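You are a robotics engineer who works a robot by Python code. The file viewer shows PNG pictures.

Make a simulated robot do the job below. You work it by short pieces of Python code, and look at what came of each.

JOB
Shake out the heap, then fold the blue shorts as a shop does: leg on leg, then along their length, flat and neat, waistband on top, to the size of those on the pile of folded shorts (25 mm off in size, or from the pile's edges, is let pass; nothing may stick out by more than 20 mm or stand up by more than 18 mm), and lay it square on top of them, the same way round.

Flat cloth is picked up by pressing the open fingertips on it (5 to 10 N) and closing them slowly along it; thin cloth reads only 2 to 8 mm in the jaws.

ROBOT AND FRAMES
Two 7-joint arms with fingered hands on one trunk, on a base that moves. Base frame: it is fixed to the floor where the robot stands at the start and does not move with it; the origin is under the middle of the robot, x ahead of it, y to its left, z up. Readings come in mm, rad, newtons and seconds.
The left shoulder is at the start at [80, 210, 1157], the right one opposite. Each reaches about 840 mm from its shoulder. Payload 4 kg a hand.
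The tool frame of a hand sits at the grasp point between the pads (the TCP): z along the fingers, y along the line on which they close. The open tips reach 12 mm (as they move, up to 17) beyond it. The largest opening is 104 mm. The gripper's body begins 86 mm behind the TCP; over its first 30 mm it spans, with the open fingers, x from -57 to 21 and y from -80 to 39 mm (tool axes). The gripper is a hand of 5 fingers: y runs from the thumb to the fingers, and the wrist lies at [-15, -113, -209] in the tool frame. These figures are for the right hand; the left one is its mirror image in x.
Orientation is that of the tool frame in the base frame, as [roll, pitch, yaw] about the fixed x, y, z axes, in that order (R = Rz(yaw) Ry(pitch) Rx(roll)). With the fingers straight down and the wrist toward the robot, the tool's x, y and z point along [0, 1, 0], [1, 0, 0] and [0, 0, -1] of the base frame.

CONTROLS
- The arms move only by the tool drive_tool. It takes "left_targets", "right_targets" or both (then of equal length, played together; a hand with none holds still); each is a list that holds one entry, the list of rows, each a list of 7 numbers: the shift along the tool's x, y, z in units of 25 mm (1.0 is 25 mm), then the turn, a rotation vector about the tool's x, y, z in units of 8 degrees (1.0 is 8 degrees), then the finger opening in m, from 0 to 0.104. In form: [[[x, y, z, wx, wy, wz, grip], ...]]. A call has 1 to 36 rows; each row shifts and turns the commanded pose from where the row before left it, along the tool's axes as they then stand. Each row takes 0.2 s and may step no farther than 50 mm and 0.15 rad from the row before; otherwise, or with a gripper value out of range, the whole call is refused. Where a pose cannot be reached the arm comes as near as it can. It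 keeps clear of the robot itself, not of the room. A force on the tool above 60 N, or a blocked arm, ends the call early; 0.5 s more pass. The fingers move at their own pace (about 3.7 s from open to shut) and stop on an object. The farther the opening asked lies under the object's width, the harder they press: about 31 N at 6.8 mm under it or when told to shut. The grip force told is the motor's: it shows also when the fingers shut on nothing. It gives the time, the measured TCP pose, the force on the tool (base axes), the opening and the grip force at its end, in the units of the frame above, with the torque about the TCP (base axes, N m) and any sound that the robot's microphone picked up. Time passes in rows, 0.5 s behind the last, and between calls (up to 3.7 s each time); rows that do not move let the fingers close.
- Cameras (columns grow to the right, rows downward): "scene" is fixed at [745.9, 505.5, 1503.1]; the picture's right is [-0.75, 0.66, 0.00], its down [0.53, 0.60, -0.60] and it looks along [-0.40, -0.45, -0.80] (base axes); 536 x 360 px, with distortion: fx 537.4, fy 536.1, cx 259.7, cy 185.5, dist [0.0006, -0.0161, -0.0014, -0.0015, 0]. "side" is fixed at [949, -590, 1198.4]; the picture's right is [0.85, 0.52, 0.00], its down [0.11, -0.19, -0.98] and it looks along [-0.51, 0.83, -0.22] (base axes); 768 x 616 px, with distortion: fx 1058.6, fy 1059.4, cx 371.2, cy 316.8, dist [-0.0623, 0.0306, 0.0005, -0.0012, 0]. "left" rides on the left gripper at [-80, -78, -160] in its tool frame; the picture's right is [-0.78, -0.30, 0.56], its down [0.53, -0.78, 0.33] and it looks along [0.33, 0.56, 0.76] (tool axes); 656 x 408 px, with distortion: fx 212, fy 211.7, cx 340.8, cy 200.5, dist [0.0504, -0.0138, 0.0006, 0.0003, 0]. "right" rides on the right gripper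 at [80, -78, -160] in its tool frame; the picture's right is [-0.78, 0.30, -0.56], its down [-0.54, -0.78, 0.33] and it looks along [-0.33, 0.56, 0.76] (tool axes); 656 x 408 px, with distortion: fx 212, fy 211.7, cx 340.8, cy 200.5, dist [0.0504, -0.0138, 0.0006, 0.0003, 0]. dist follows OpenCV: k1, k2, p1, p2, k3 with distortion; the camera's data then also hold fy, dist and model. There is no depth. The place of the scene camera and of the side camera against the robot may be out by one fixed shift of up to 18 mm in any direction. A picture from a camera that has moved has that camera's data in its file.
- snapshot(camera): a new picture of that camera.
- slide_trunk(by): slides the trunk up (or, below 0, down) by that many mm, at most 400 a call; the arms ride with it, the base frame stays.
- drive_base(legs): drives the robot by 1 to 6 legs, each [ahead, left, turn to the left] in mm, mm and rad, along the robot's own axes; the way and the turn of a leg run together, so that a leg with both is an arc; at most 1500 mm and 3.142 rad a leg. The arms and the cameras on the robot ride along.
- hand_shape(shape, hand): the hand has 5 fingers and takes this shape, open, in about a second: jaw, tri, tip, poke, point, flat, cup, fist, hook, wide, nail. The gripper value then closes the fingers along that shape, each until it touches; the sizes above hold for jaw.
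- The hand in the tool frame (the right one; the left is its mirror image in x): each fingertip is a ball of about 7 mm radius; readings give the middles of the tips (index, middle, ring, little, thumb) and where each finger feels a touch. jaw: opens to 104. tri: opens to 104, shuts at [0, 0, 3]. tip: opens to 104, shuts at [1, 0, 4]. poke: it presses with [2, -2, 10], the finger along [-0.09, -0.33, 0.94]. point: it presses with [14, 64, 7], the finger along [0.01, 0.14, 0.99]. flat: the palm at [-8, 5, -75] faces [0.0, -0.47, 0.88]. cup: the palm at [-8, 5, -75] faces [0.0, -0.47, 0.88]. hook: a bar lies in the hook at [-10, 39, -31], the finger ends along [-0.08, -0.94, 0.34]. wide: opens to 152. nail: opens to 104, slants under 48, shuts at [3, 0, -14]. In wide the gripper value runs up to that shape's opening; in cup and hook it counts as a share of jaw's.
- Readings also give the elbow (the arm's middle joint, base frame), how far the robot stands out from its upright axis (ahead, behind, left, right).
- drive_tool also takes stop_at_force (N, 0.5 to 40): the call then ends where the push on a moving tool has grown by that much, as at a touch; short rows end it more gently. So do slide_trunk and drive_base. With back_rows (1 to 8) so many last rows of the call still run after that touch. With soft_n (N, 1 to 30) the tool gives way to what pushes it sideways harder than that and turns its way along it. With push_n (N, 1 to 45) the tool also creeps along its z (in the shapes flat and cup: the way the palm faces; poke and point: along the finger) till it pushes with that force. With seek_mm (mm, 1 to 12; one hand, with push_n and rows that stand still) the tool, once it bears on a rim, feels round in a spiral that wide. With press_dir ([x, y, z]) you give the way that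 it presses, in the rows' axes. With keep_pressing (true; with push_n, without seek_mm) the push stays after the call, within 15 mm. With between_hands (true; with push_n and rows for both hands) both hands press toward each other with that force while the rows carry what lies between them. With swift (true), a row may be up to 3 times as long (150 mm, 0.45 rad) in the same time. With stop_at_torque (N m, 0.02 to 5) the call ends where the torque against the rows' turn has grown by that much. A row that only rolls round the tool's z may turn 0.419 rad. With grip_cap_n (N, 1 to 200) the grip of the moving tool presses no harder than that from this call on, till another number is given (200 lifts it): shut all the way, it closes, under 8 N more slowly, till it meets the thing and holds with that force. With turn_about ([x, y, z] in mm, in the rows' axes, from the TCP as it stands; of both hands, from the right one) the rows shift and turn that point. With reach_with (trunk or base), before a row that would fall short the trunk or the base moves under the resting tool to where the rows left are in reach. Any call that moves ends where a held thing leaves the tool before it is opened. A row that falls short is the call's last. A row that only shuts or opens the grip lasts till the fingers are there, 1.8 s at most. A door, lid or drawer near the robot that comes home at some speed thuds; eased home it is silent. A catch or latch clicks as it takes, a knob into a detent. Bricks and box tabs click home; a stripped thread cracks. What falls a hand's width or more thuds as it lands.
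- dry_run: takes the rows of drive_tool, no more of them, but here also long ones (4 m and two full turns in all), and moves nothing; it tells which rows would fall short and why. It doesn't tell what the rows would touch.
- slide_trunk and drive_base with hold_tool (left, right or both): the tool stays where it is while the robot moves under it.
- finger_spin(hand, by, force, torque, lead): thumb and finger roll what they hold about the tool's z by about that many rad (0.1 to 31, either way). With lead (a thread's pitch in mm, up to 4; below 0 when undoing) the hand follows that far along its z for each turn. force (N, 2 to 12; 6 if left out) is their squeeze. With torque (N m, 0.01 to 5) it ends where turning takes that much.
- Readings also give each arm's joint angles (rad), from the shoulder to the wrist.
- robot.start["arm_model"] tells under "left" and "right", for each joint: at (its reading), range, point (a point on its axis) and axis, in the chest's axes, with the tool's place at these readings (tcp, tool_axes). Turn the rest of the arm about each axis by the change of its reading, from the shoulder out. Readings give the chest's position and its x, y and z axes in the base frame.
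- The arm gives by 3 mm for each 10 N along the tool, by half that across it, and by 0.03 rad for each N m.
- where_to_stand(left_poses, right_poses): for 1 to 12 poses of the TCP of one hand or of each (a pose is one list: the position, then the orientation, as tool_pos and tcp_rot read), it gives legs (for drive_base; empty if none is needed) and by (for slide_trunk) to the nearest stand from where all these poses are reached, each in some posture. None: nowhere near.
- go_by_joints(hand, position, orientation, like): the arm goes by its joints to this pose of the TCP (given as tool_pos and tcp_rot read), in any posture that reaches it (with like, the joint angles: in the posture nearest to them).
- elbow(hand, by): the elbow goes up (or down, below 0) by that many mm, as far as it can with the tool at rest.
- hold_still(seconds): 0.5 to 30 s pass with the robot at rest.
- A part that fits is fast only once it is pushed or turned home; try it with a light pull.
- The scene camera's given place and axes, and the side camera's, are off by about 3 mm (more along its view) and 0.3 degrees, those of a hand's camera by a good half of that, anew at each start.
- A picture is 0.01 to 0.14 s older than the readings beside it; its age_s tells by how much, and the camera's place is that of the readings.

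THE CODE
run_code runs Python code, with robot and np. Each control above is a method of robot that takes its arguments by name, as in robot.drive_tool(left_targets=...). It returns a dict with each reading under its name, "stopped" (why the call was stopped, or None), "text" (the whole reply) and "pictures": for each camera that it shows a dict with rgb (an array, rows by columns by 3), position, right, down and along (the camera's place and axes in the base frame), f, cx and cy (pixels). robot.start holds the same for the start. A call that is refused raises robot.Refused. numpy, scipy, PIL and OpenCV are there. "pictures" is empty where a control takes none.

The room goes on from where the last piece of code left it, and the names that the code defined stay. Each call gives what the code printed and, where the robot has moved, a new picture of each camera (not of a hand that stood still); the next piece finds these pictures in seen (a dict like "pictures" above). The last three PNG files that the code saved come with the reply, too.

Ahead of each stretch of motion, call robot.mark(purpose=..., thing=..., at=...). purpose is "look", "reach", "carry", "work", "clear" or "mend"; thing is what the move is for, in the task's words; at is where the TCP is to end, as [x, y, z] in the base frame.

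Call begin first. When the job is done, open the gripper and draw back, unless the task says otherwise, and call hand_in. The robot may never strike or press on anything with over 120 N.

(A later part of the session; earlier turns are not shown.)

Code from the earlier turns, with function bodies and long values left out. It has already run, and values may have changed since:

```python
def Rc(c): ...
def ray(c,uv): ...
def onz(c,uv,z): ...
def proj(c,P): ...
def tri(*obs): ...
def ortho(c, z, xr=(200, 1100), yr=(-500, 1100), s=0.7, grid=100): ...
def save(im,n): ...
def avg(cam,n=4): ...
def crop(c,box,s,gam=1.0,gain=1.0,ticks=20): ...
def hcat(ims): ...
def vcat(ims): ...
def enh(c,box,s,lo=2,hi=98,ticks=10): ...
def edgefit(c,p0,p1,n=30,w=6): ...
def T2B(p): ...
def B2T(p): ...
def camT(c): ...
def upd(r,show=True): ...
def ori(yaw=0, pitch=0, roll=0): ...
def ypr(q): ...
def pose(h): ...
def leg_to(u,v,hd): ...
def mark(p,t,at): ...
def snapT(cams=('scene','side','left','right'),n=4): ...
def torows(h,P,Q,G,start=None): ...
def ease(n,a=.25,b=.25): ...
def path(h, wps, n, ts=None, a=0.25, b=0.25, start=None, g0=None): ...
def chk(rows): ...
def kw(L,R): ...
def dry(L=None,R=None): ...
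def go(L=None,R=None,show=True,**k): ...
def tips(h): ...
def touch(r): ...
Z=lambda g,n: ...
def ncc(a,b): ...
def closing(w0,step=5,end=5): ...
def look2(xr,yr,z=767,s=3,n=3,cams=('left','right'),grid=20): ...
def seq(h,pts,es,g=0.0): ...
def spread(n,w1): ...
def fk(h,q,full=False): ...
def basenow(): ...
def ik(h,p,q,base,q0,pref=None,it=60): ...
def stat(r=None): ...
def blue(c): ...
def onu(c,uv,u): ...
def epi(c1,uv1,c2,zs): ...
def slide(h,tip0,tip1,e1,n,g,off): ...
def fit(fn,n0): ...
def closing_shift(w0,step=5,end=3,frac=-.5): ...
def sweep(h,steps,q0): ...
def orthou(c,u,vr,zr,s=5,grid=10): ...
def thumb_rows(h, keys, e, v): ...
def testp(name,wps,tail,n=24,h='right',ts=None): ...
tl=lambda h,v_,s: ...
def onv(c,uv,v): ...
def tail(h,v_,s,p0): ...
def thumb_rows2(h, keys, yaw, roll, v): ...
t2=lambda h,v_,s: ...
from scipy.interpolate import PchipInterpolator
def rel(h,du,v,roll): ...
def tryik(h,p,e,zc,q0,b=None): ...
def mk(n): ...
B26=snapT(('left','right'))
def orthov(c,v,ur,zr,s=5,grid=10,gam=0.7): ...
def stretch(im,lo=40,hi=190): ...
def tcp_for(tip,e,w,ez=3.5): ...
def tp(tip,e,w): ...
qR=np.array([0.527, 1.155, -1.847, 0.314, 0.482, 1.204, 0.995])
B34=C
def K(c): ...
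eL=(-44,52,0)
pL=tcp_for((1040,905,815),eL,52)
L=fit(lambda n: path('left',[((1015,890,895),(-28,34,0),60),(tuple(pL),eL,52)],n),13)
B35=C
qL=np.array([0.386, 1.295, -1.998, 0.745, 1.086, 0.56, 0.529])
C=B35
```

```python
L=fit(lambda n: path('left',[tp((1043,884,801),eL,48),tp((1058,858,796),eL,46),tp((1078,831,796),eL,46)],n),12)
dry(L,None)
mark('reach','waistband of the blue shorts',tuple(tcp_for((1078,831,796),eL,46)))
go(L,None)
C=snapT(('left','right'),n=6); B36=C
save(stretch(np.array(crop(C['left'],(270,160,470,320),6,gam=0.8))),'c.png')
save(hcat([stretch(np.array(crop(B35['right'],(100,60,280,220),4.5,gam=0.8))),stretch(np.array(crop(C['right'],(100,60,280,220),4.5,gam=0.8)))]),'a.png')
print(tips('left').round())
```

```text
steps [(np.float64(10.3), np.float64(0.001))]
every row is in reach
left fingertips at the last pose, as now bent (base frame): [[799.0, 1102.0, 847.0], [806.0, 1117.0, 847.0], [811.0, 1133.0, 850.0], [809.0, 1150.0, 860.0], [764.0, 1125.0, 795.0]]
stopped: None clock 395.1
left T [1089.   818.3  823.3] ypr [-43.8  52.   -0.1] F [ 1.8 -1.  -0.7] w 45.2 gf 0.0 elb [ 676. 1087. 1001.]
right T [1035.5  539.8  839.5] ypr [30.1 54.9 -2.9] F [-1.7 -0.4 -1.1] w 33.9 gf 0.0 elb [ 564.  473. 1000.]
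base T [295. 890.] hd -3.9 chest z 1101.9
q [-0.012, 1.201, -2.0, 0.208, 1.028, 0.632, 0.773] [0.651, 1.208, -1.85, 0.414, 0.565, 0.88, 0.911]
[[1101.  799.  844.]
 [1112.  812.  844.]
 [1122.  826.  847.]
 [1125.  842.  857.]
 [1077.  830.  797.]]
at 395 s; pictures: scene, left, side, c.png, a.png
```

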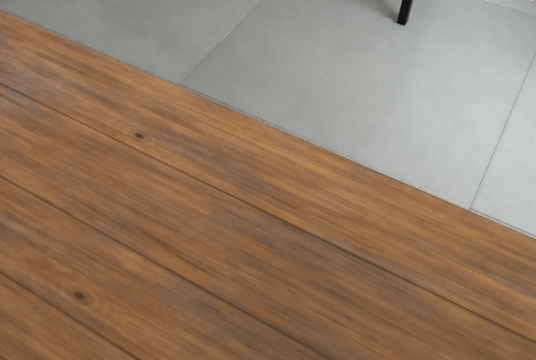

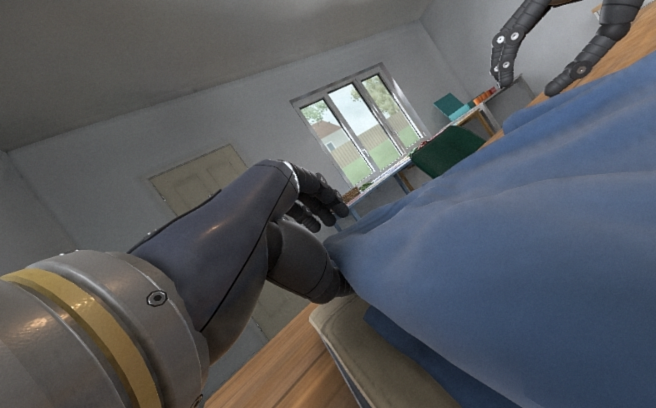

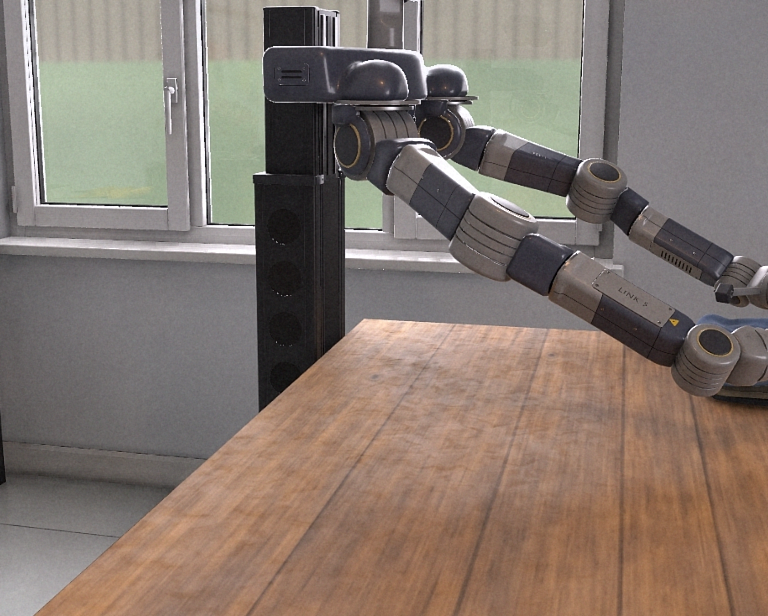

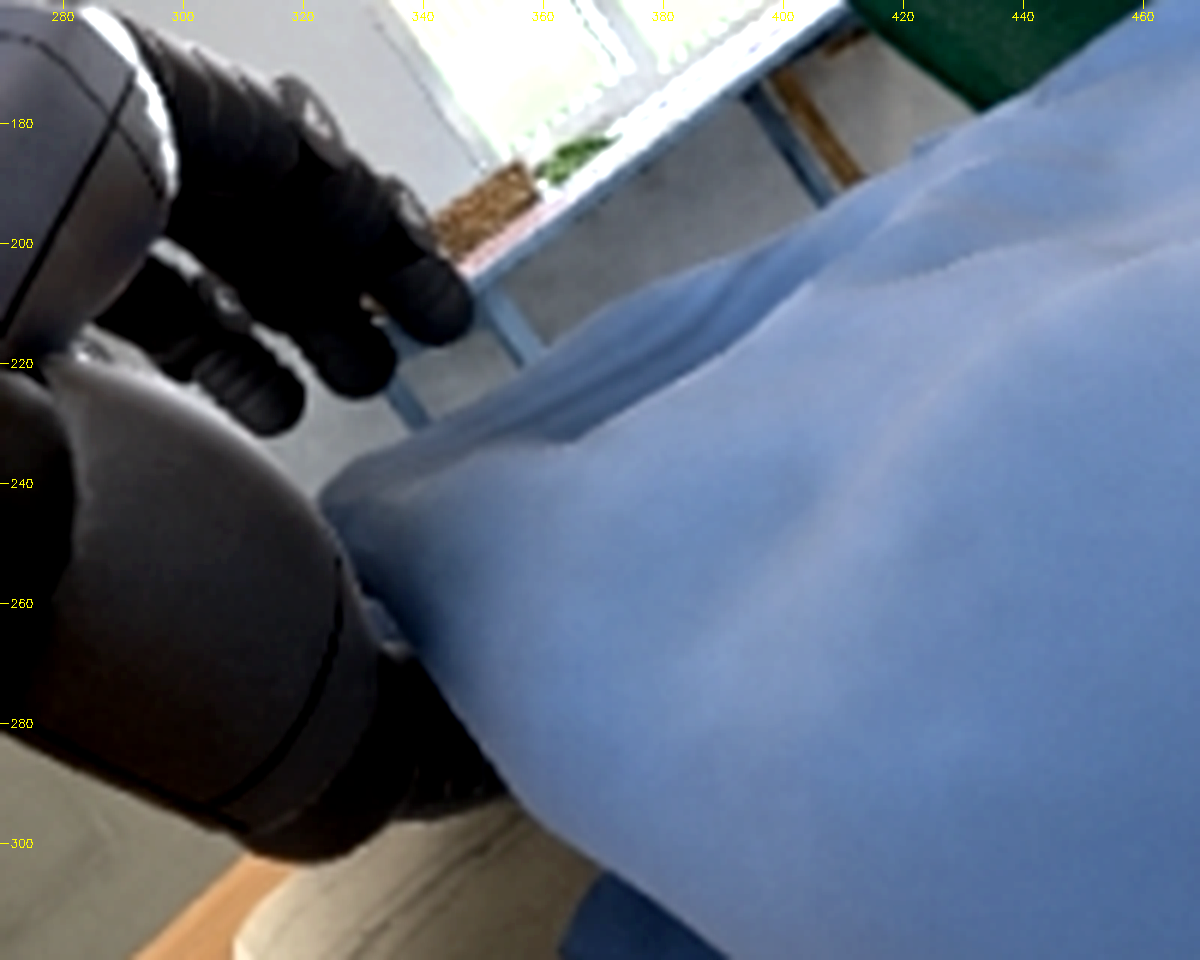

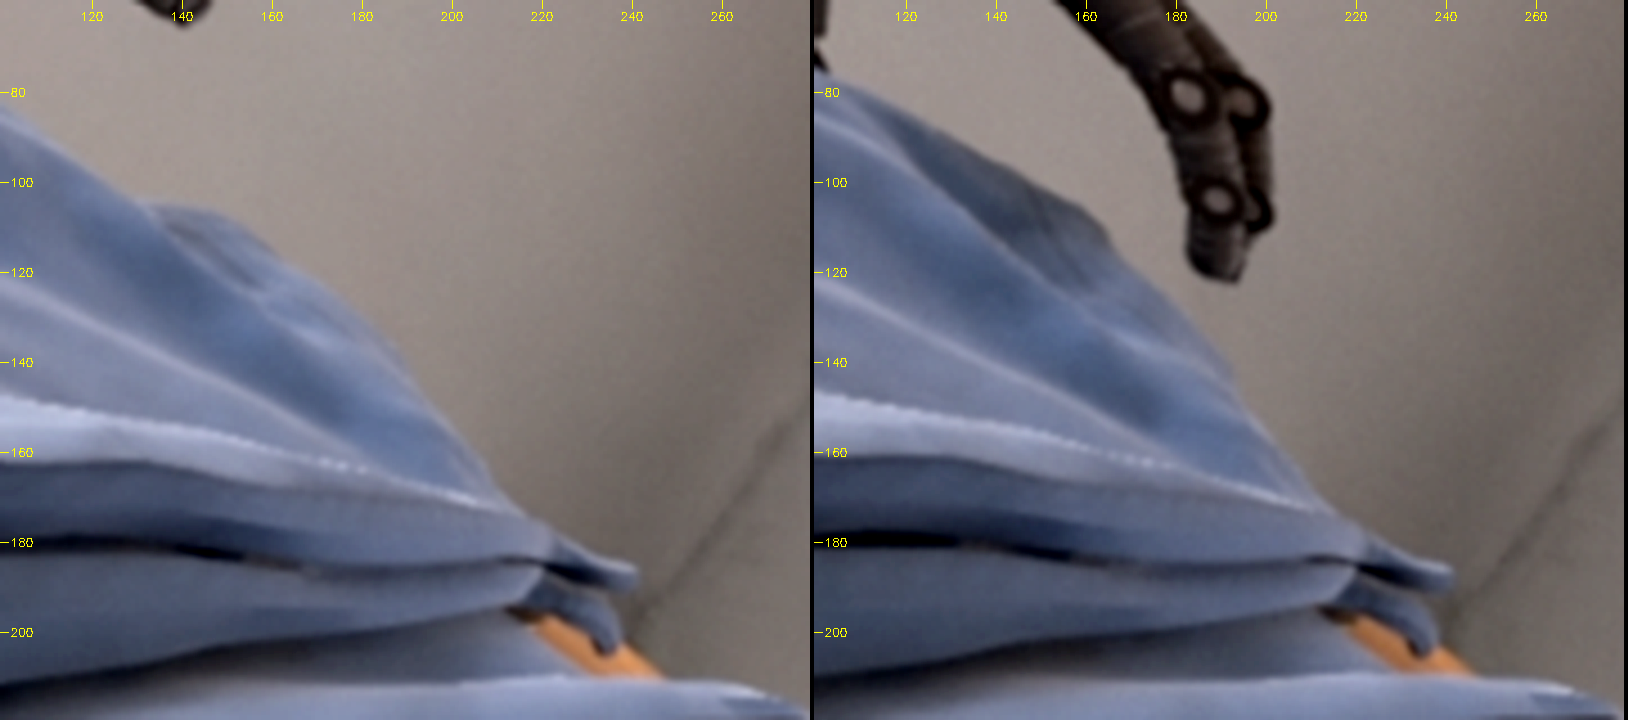

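```python
pa=(1084,823,819)
L=path('left',[(pa,eL,4)],9,a=0.05,b=0.05)
for r_,w in zip(L,[0.040,0.035,0.030,0.025,0.020,0.015,0.010,0.005,0.0]): r_[6]=w
L=L+Z(0.0,1)
mark('reach','waistband of the blue shorts',pa)
go(L,None)
B37=snapT(('left','right'),n=2)
pb=(1085,846,819)
L=path('left',[(pb,(-42,52,0),0)],8)
for r_ in L: r_[6]=0.0
mark('work','waistband of the blue shorts',pb)
go(L,None)
C=snapT(n=4); B38=C
save(hcat([stretch(np.array(crop(B37['left'],(280,140,656,408),2.5,gam=0.8))),stretch(np.array(crop(C['left'],(280,140,656,408),2.5,gam=0.8)))]),'c.png')
save(hcat([stretch(np.array(crop(B37['right'],(0,20,300,320),3,gam=0.8))),stretch(np.array(crop(C['right'],(0,20,300,320),3,gam=0.8)))]),'a.png')
```

```text
stopped: None clock 398.7
left T [1084.2  823.6  818.9] ypr [-44.4  52.   -0.1] F [ 1.8 -1.9 -0.5] w 6.2 gf 31.4 elb [ 676. 1097. 1000.]
right T [1035.4  539.7  839.4] ypr [30.1 54.9 -2.9] F [-1.6 -0.4 -1. ] w 33.9 gf 0.0 elb [ 564.  473. 1000.]
base T [295. 890.] hd -3.9 chest z 1101.9
q [0.021, 1.197, -1.993, 0.253, 1.025, 0.639, 0.747] [0.651, 1.208, -1.85, 0.414, 0.565, 0.88, 0.911]
stopped: None clock 400.7
left T [1084.9  845.6  818.7] ypr [-42.3  51.8   0.6] F [ 2.3 -1.8 -0.7] w 5.5 gf 30.6 elb [ 676. 1121. 1006.]
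right T [1035.4  539.7  839.4] ypr [30.1 54.9 -2.9] F [-1.9 -0.3 -0.2] w 33.9 gf 0.0 elb [ 565.  474. 1001.]
base T [295. 890.] hd -3.9 chest z 1103.5
q [0.108, 1.211, -1.99, 0.372, 1.096, 0.597, 0.627] [0.646, 1.203, -1.85, 0.405, 0.565, 0.883, 0.909]
at 401 s; pictures: scene, left, side, c.png, a.png
```

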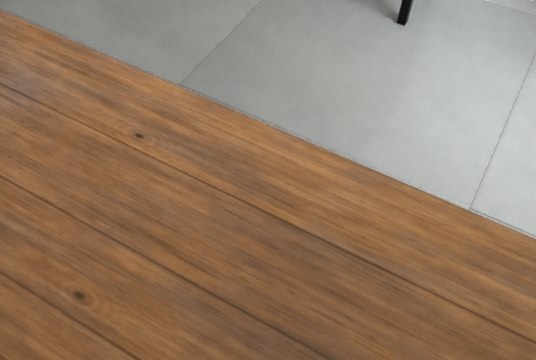

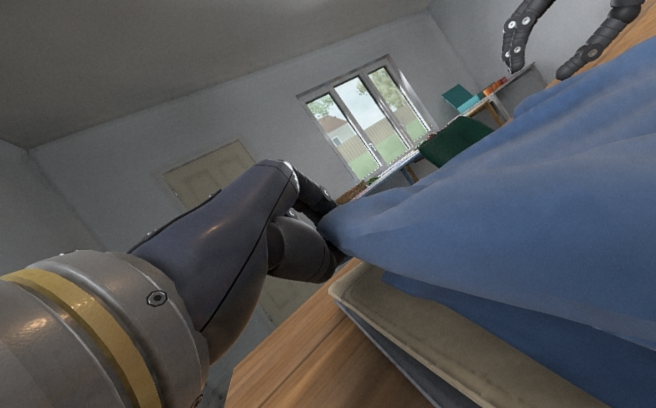

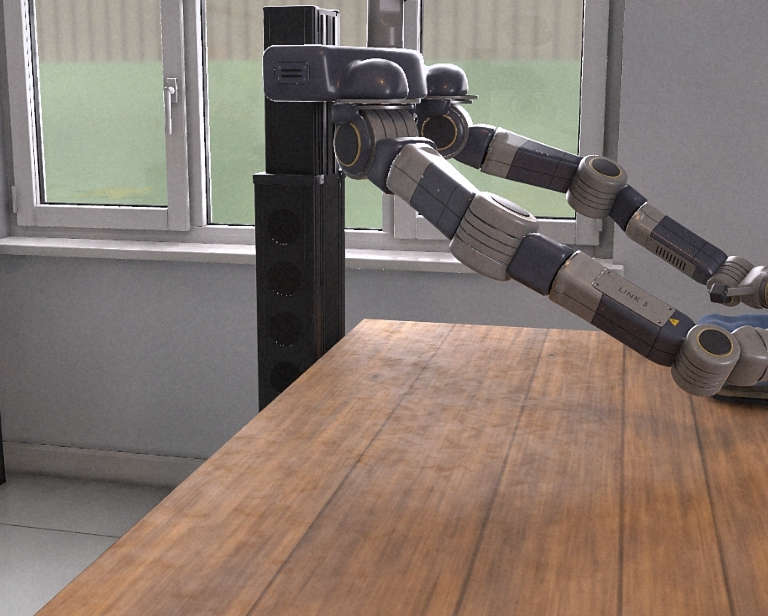

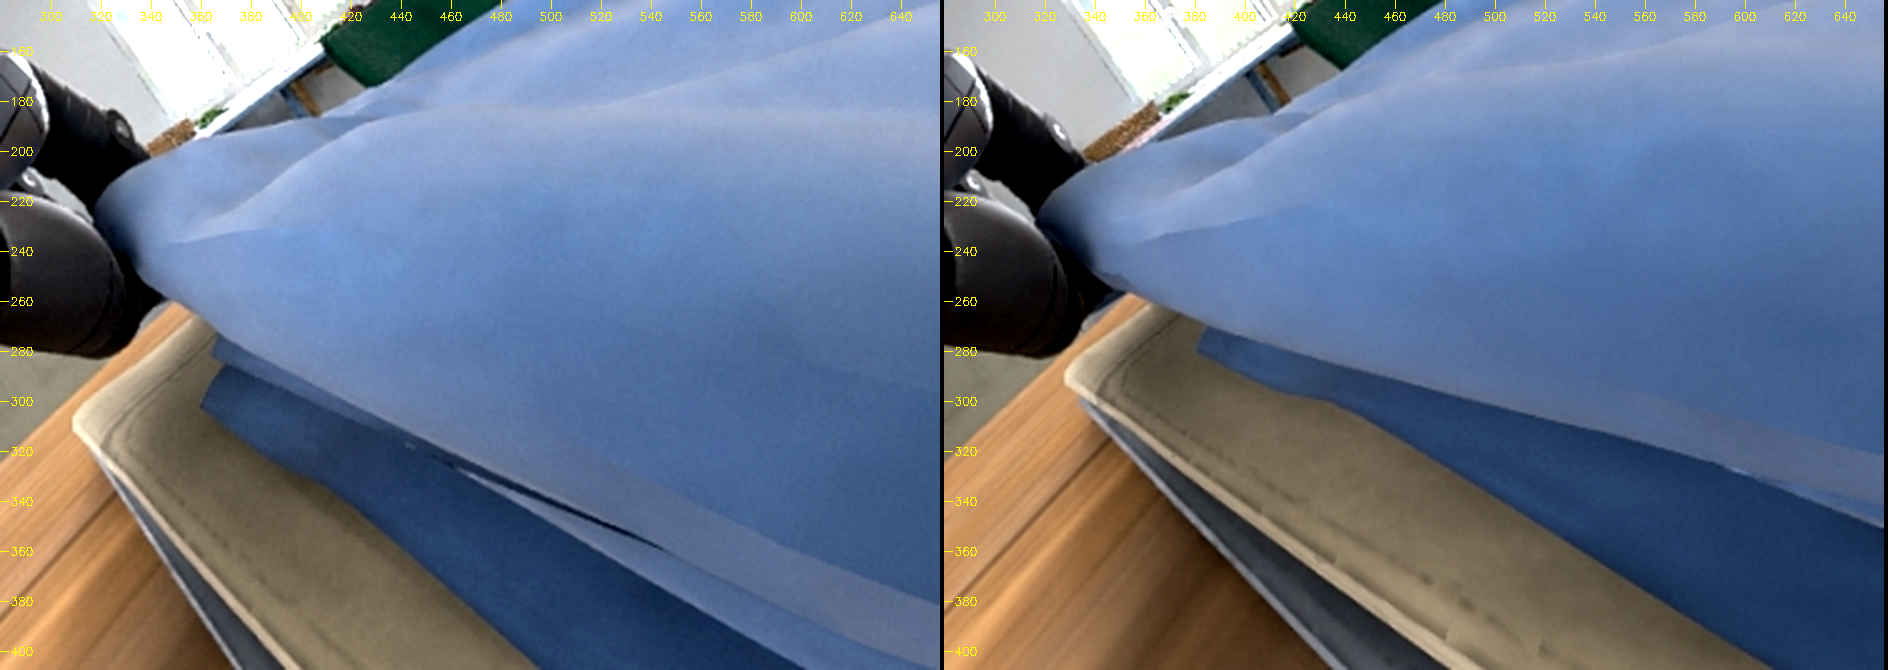

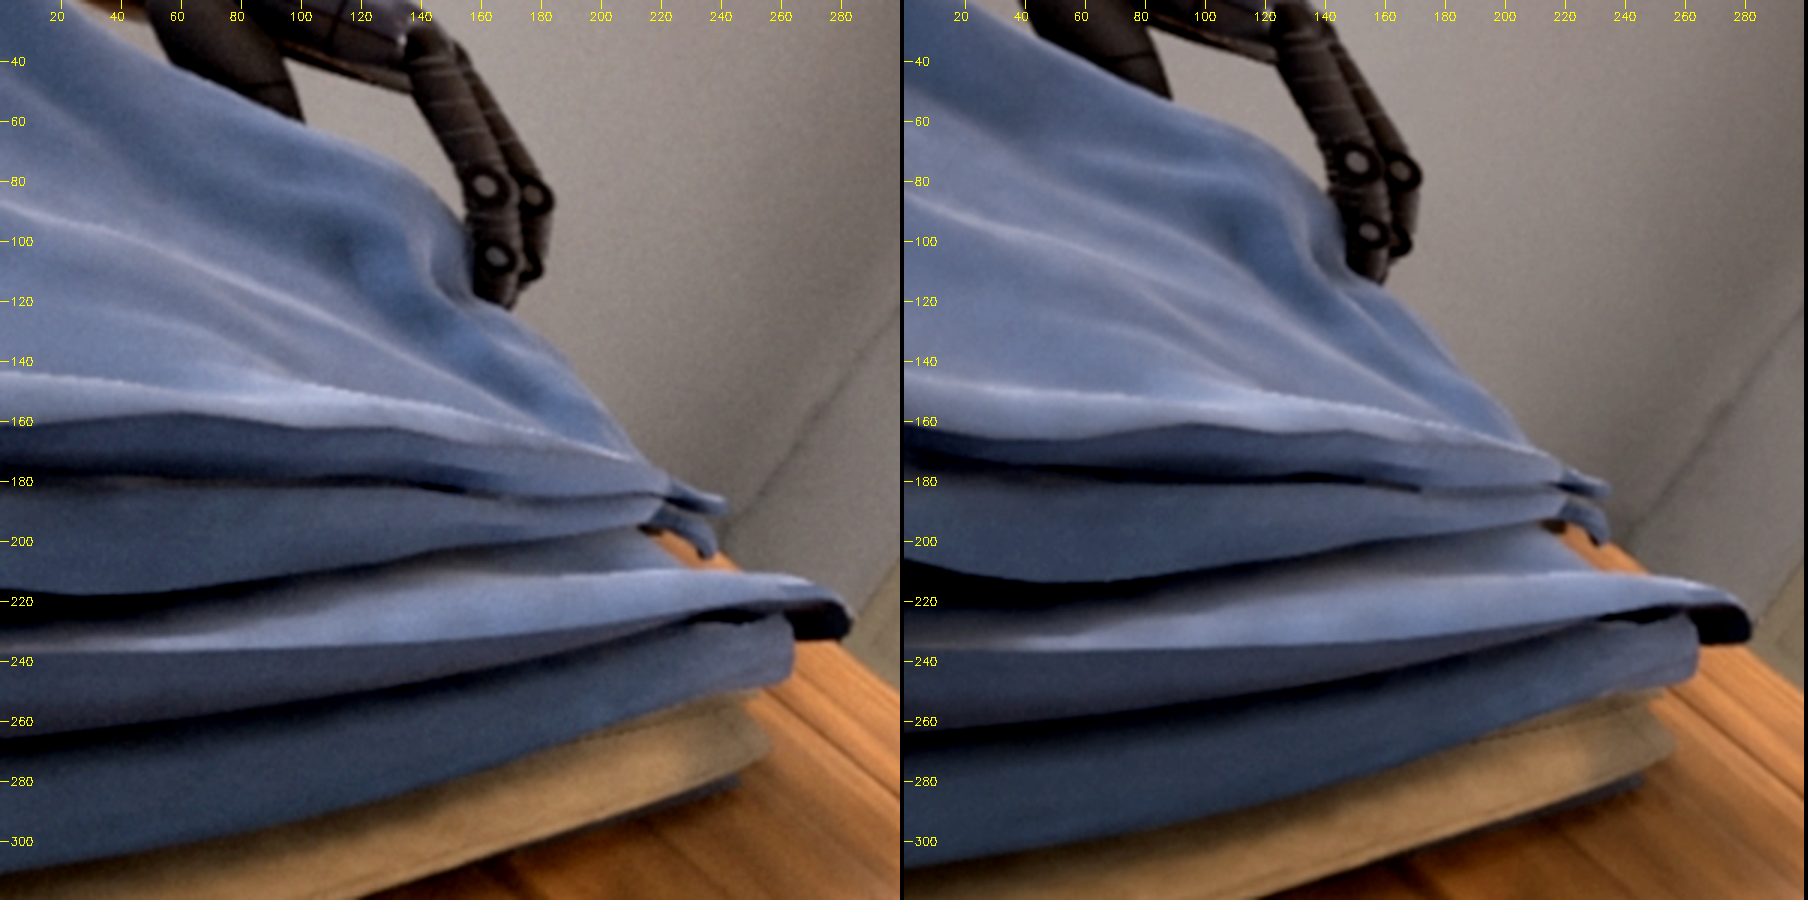

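```python
for nm,B in (('before',B37),('after',B38)):
    pass
print(onz(B37['right'],(241,189),808).round(), onz(B38['right'],(234,183),808).round(), onu(B38['right'],(234,183),1112).round())
print(onz(B37['right'],(222,184),810).round(), onz(B38['right'],(220,183),810).round())
save(vcat([stretch(orthov(B37['right'],690,(900,1140),(780,860),6)),stretch(orthov(B38['right'],690,(900,1140),(780,860),6))]),'a.png')
save(vcat([stretch(orthov(B37['left'],865,(900,1140),(770,860),6)),stretch(orthov(B38['left'],865,(900,1140),(770,860),6))]),'b.png')
```

```text
[1108.  686.  808.] [1111.  701.  808.] [1112.  702.  808.]
[1061.  680.  810.] [1059.  681.  810.]
at 401 s; pictures: a.png, b.png
```

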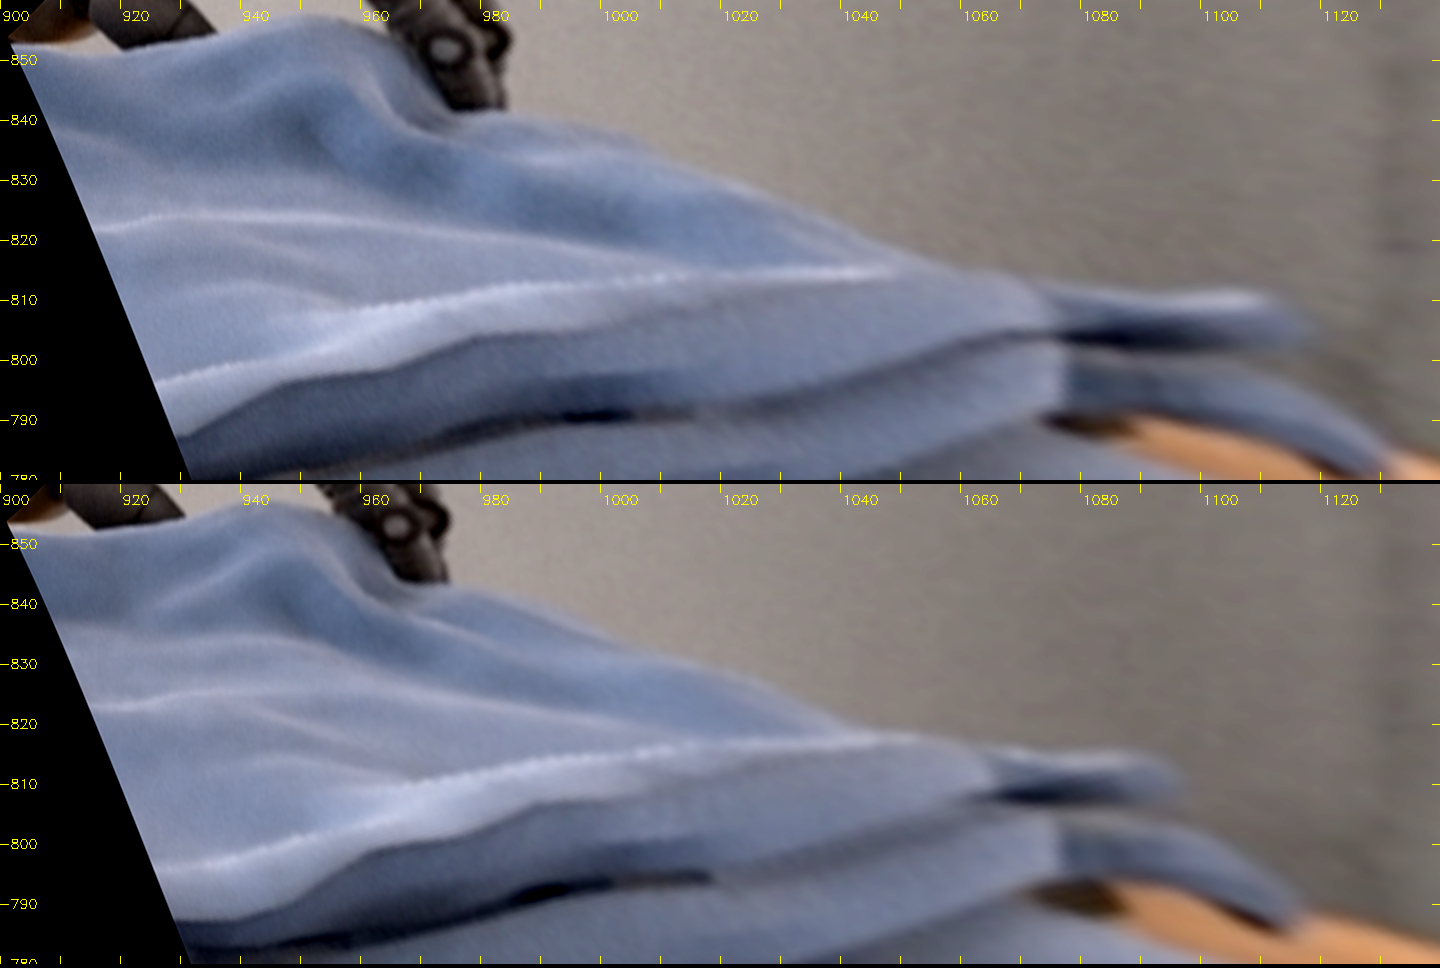

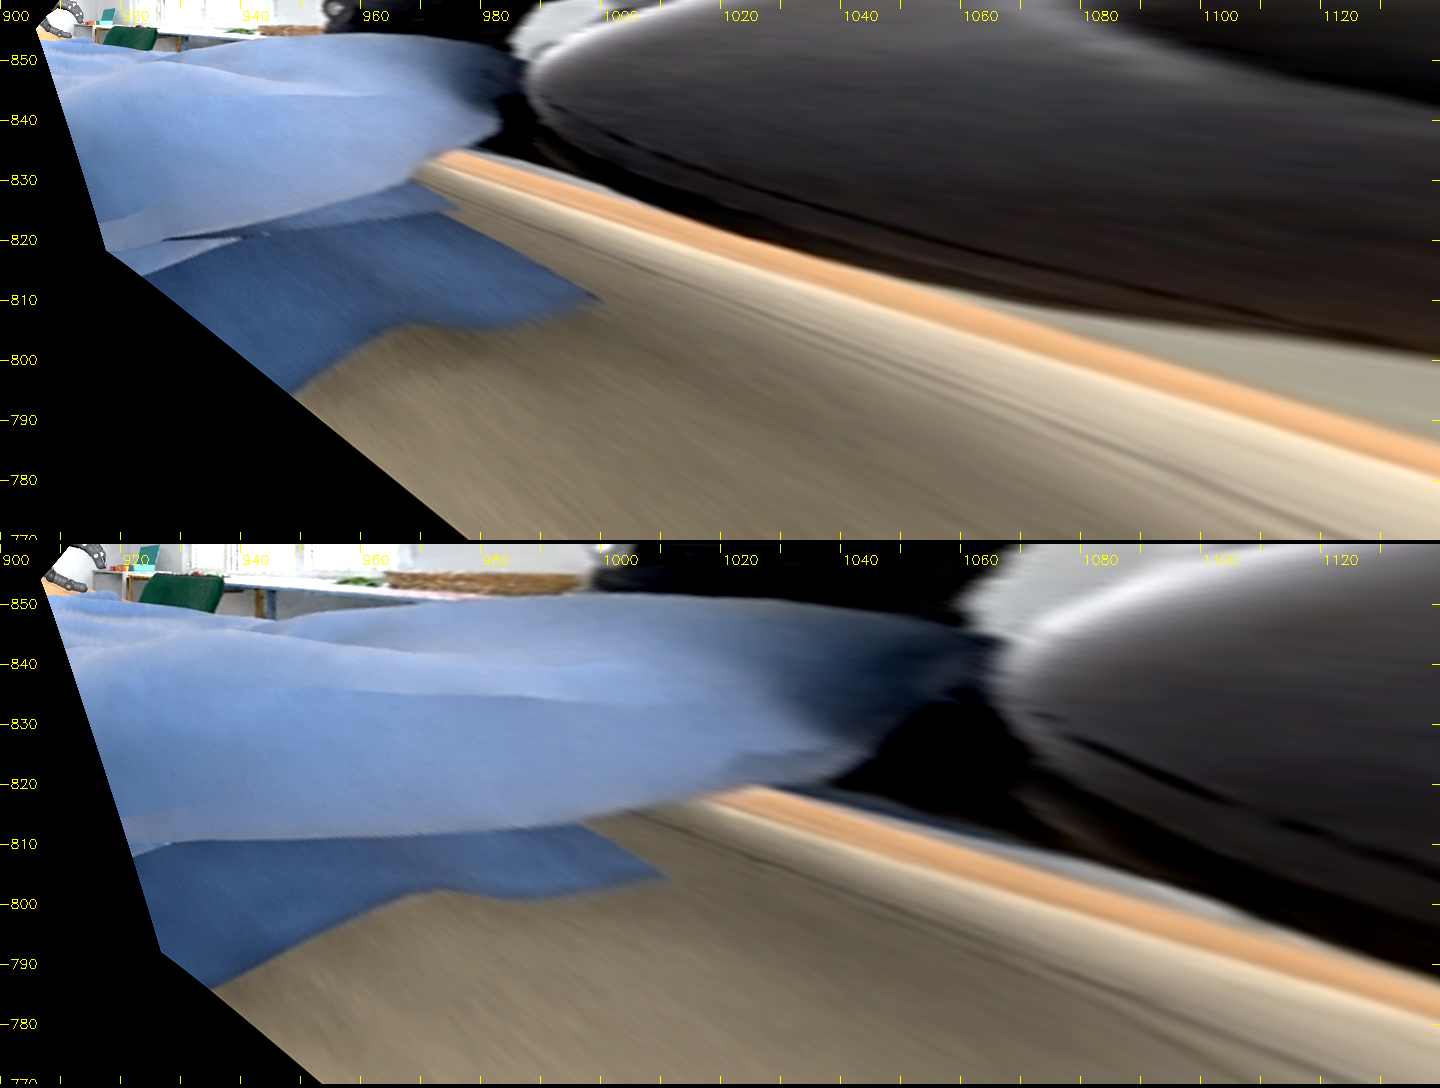

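```python
eL2=(-42,52,0)
L=path('left',[((1086,851,810),eL2,0)],4)
for r_ in L: r_[6]=0.0
mark('work','waistband of the blue shorts',(1086,851,810))
go(L,None,show=False)
th=tips('left')[4]; print(th.round())
keys=np.array([(0,th[0],th[1],th[2],0),(1,th[0],th[1],th[2]-1,9),(5,th[0]-2,th[1]+2,798,30),(8,th[0]-16,th[1]+20,797,44),(11,th[0]-36,th[1]+48,803,46),(12,th[0]-40,th[1]+54,806,46)],float)
tt=np.arange(1,13); KK=PchipInterpolator(keys[:,0],keys[:,1:4])(tt); WW=np.interp(tt,keys[:,0],keys[:,4])
PP=np.array([tcp_for(k,eL2,max(w-4,2)) for k,w in zip(KK,WW)]); print(PP.round())
L=torows('left',PP,[ori(*eL2)]*12,WW/1000)
dry(L,None)
mark('clear','blue shorts',tuple(PP[-1]))
go(L,None)
C=snapT(n=6); B39=C
save(vcat([stretch(orthov(C['left'],868,(880,1140),(760,870),5.5)),stretch(orthov(B35['left'],855,(880,1140),(760,870),5.5))]),'a.png')
save(stretch(np.array(crop(C['right'],(0,20,300,320),3.5,gam=0.8))),'b.png')
```

```text
[1086.  853.  809.]
[[1089.  850.  819.]
 [1090.  849.  818.]
 [1090.  848.  817.]
 [1091.  848.  817.]
 [1091.  848.  817.]
 [1090.  850.  818.]
 [1085.  856.  820.]
 [1081.  863.  822.]
 [1074.  872.  823.]
 [1067.  882.  825.]
 [1061.  890.  828.]
 [1057.  896.  831.]]
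steps [(np.float64(12.7), np.float64(0.004))]
every row is in reach
left fingertips at the last pose, as now bent (base frame): [[734.0, 1173.0, 839.0], [739.0, 1187.0, 837.0], [741.0, 1205.0, 834.0], [738.0, 1222.0, 844.0], [725.0, 1183.0, 829.0]]
stopped: None clock 405.5
left T [1057.1  896.1  830.5] ypr [-42.1  52.2   0.3] F [ 2.3 -0.7  0.1] w 45.6 gf 0.1 elb [ 663. 1196. 1018.]
right T [1035.5  540.   839.4] ypr [30.1 54.9 -2.9] F [-1.7 -0.4 -1.6] w 33.9 gf 0.1 elb [ 565.  474. 1001.]
base T [295. 890.] hd -3.9 chest z 1103.1
q [0.375, 1.257, -1.983, 0.716, 1.119, 0.562, 0.468] [0.648, 1.204, -1.85, 0.407, 0.565, 0.883, 0.911]
at 405 s; pictures: scene, left, side, a.png, b.png
```

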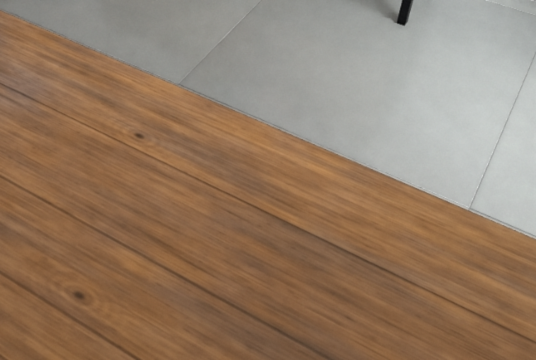

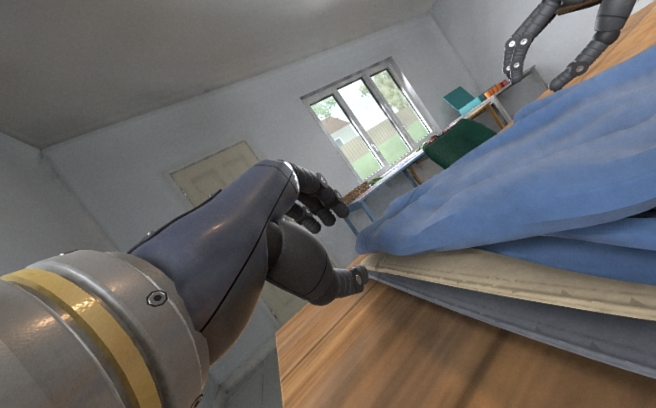

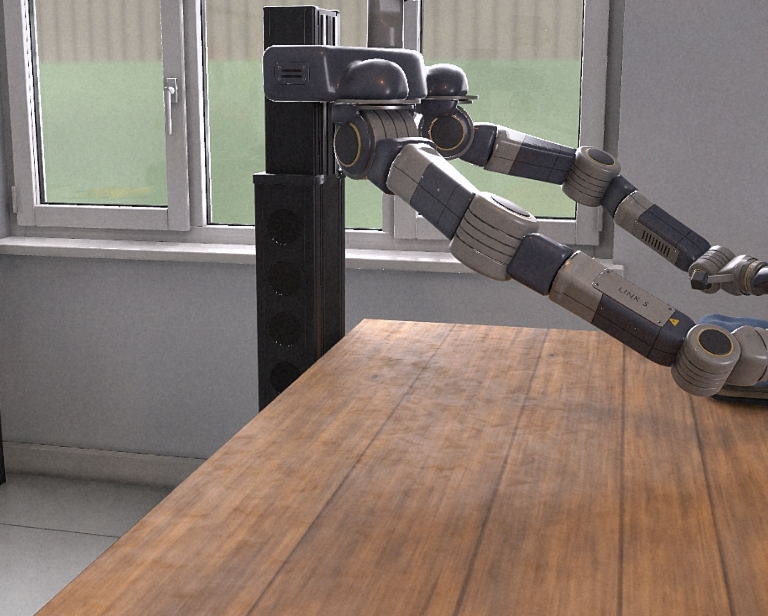

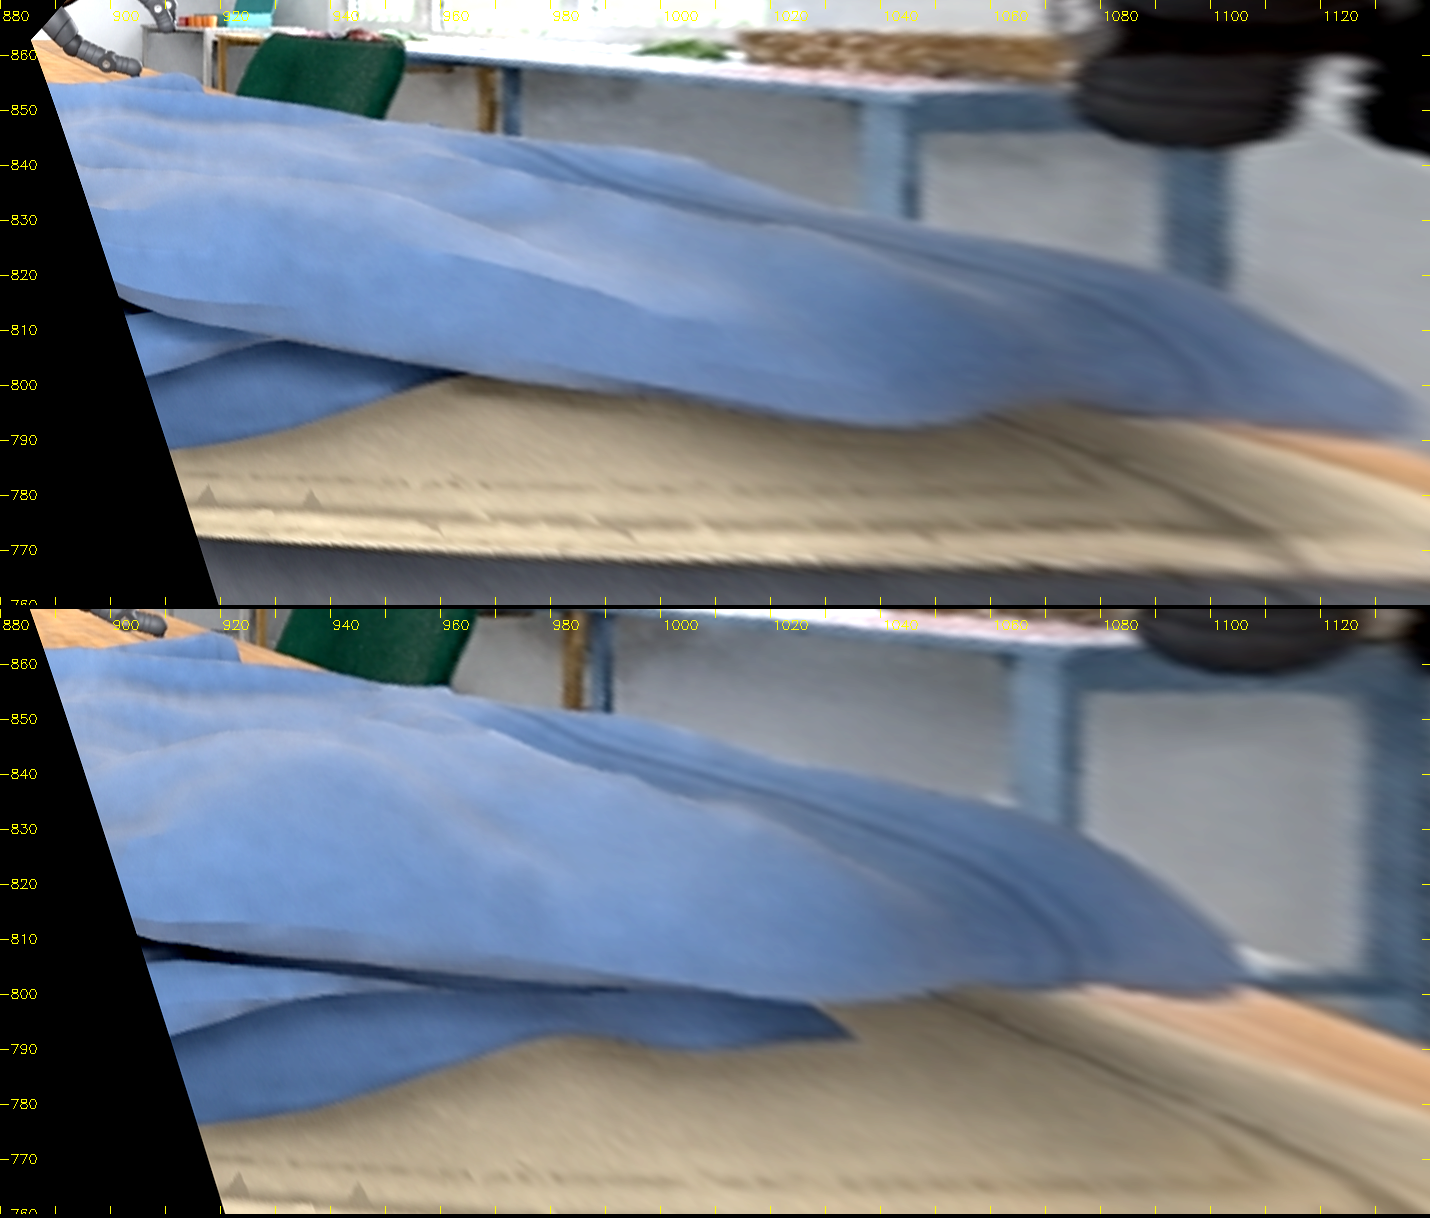

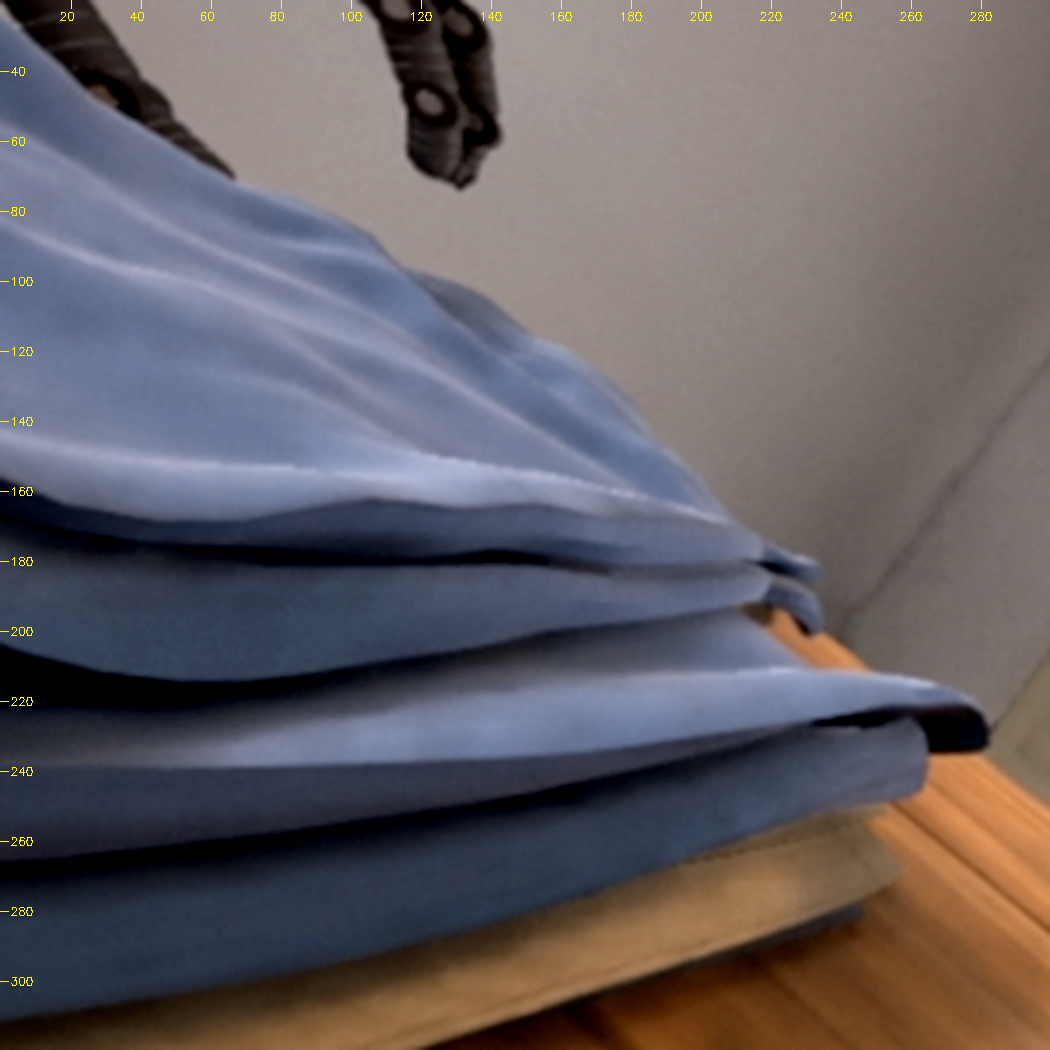

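```python
def palm_tcp(h,P,e):
    return np.array(P,float)-ori(*e).apply([-8 if h=='right' else 8,5,-75])
ePL=(-20,31,0); ePR=(20,31,0)
pl=palm_tcp('left',(845,850,935),ePL); pr=palm_tcp('right',(845,645,935),ePR)
print(pl.round(),pr.round())
for h,p,e,q in (('left',pl,ePL,qL),('right',pr,ePR,qR)):
    for dz in (0,-120):
        x_,err,pts=tryik(h,p+[0,0,dz],e,1103,q); print(h,round(err,1),x_.round(2),pts[3].round(),pts[5].round(),'cam',(p+[0,0,dz]+ori(*e).apply([80 if h=='right' else -80,-78,-160])).round())
def mk(n):
    L=path('left',[((1010,900,880),(-34,44,0),50),(tuple(pl),ePL,60)],n)
    R=path('right',[((995,555,885),(27,45,0),45),(tuple(pr),ePR,60)],n)
    return L,R
L,R=fit(mk,12); dry(L,R)
```

```text
[875. 831. 868.] [875. 664. 868.]
left 0.0 [ 0.14  0.5  -0.79  1.72 -0.16 -0.99  0.53] [ 522. 1113.  833.] [687. 915. 989.] cam [707. 807. 965.]
left 0.4 [-0.01  0.26 -0.57  1.49 -0.37 -0.6   0.55] [ 454. 1096.  809.] [687. 915. 869.] cam [707. 807. 845.]
right 0.0 [ 1.12  1.29 -1.77  1.75  0.5  -0.35  0.82] [ 453.  394. 1022.] [687. 580. 989.] cam [707. 688. 965.]
right 0.0 [ 1.16  0.91 -1.81  1.51  0.4  -0.19  0.54] [428. 438. 922.] [687. 580. 869.] cam [707. 688. 845.]
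steps [(np.float64(27.5), np.float64(0.069)), (np.float64(27.9), np.float64(0.062))]
every row is in reach
left fingertips at the last pose, as now bent (base frame): [[600.0, 1055.0, 881.0], [601.0, 1072.0, 881.0], [600.0, 1089.0, 884.0], [595.0, 1104.0, 896.0], [548.0, 1063.0, 851.0]]
right fingertips at the last pose, as now bent (base frame): [[638.0, 922.0, 877.0], [649.0, 908.0, 877.0], [658.0, 894.0, 880.0], [663.0, 879.0, 891.0], [610.0, 892.0, 853.0]]
at 405 s; pictures: scene, side
```

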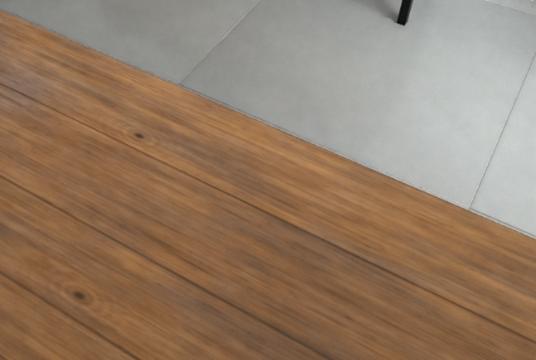

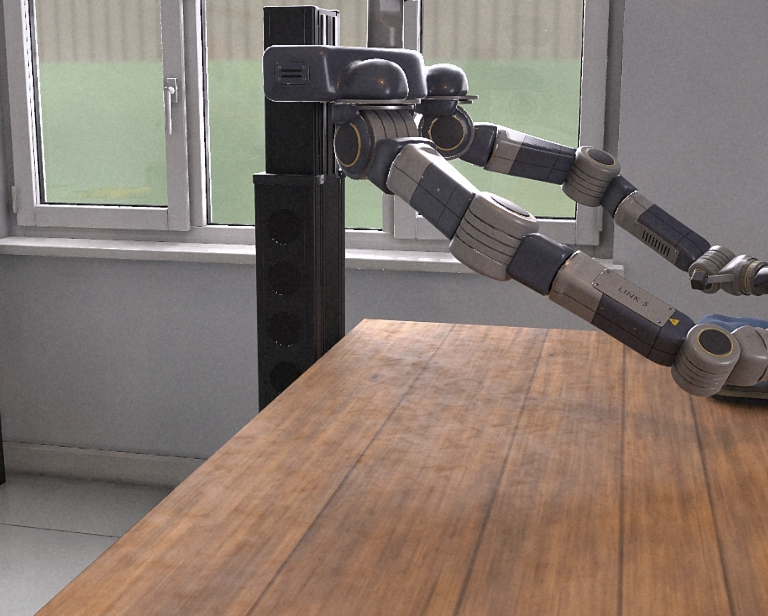

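```python
mark('reach','fold edge of the blue shorts',tuple(pr))
r=robot.slide_trunk(by=100); upd(r)
B40=snapT(('left','right'),n=4)
def mk(n):
    L=path('left',[((960,870,915),(-31,41,0),46),(tuple(pl),ePL,46)],n)
    R=path('right',[((950,600,915),(25,42,0),34),(tuple(pr),ePR,34)],n)
    return L,R
L,R=fit(mk,11); dry(L,R)
go(L,R)
C=snapT(n=6); B41=C
save(hcat([ortho(C['left'],815,(810,1160),(540,920),2.5,20),ortho(C['right'],815,(810,1160),(540,920),2.5,20)]),'a.png')
save(vcat([orthou(C['left'],862,(560,920),(750,860),4.5,10),orthou(C['right'],862,(560,920),(750,860),4.5,10)]),'b.png')
save(crop(C['side'],(660,290,768,410),8,gam=0.8),'c.png')
```

```text
stopped: None clock 407.3
left T [1058.1  895.8  929.5] ypr [-42.3  52.1   0.3] F [ 1.9 -1.7 -0.5] w 45.6 gf 0.1 elb [ 663. 1196. 1117.]
right T [1036.1  539.8  938.6] ypr [30.  54.9 -2.8] F [-1.7 -0.4 -0.7] w 33.9 gf 0.1 elb [ 566.  473. 1101.]
base T [295. 890.] hd -3.9 chest z 1202.6
q [0.374, 1.255, -1.981, 0.712, 1.115, 0.562, 0.471] [0.646, 1.206, -1.862, 0.407, 0.579, 0.885, 0.908]
steps [(np.float64(25.4), np.float64(0.067)), (np.float64(26.4), np.float64(0.057))]
every row is in reach
left fingertips at the last pose, as now bent (base frame): [[599.0, 1055.0, 882.0], [600.0, 1072.0, 882.0], [599.0, 1089.0, 885.0], [594.0, 1103.0, 897.0], [547.0, 1062.0, 851.0]]
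right fingertips at the last pose, as now bent (base frame): [[638.0, 922.0, 877.0], [648.0, 908.0, 877.0], [657.0, 894.0, 881.0], [663.0, 879.0, 892.0], [610.0, 892.0, 854.0]]
stopped: None clock 410.9
left T [874.8 830.3 870.3] ypr [-19.8  31.   -0.1] F [ 3.1 -0.3 -0.5] w 46.0 gf 0.1 elb [ 454. 1089.  909.]
right T [874.7 664.3 868.7] ypr [20.1 31.1 -0.1] F [ 0.1 -1.9  0.2] w 35.9 gf 0.1 elb [ 427.  433. 1035.]
base T [295. 890.] hd -3.9 chest z 1203.2
q [-0.131, 0.26, -0.426, 1.548, -0.335, -0.658, 0.471] [1.169, 0.96, -1.803, 1.574, 0.419, -0.225, 0.559]
at 411 s; pictures: scene, right, left, side, a.png, b.png, c.png
```

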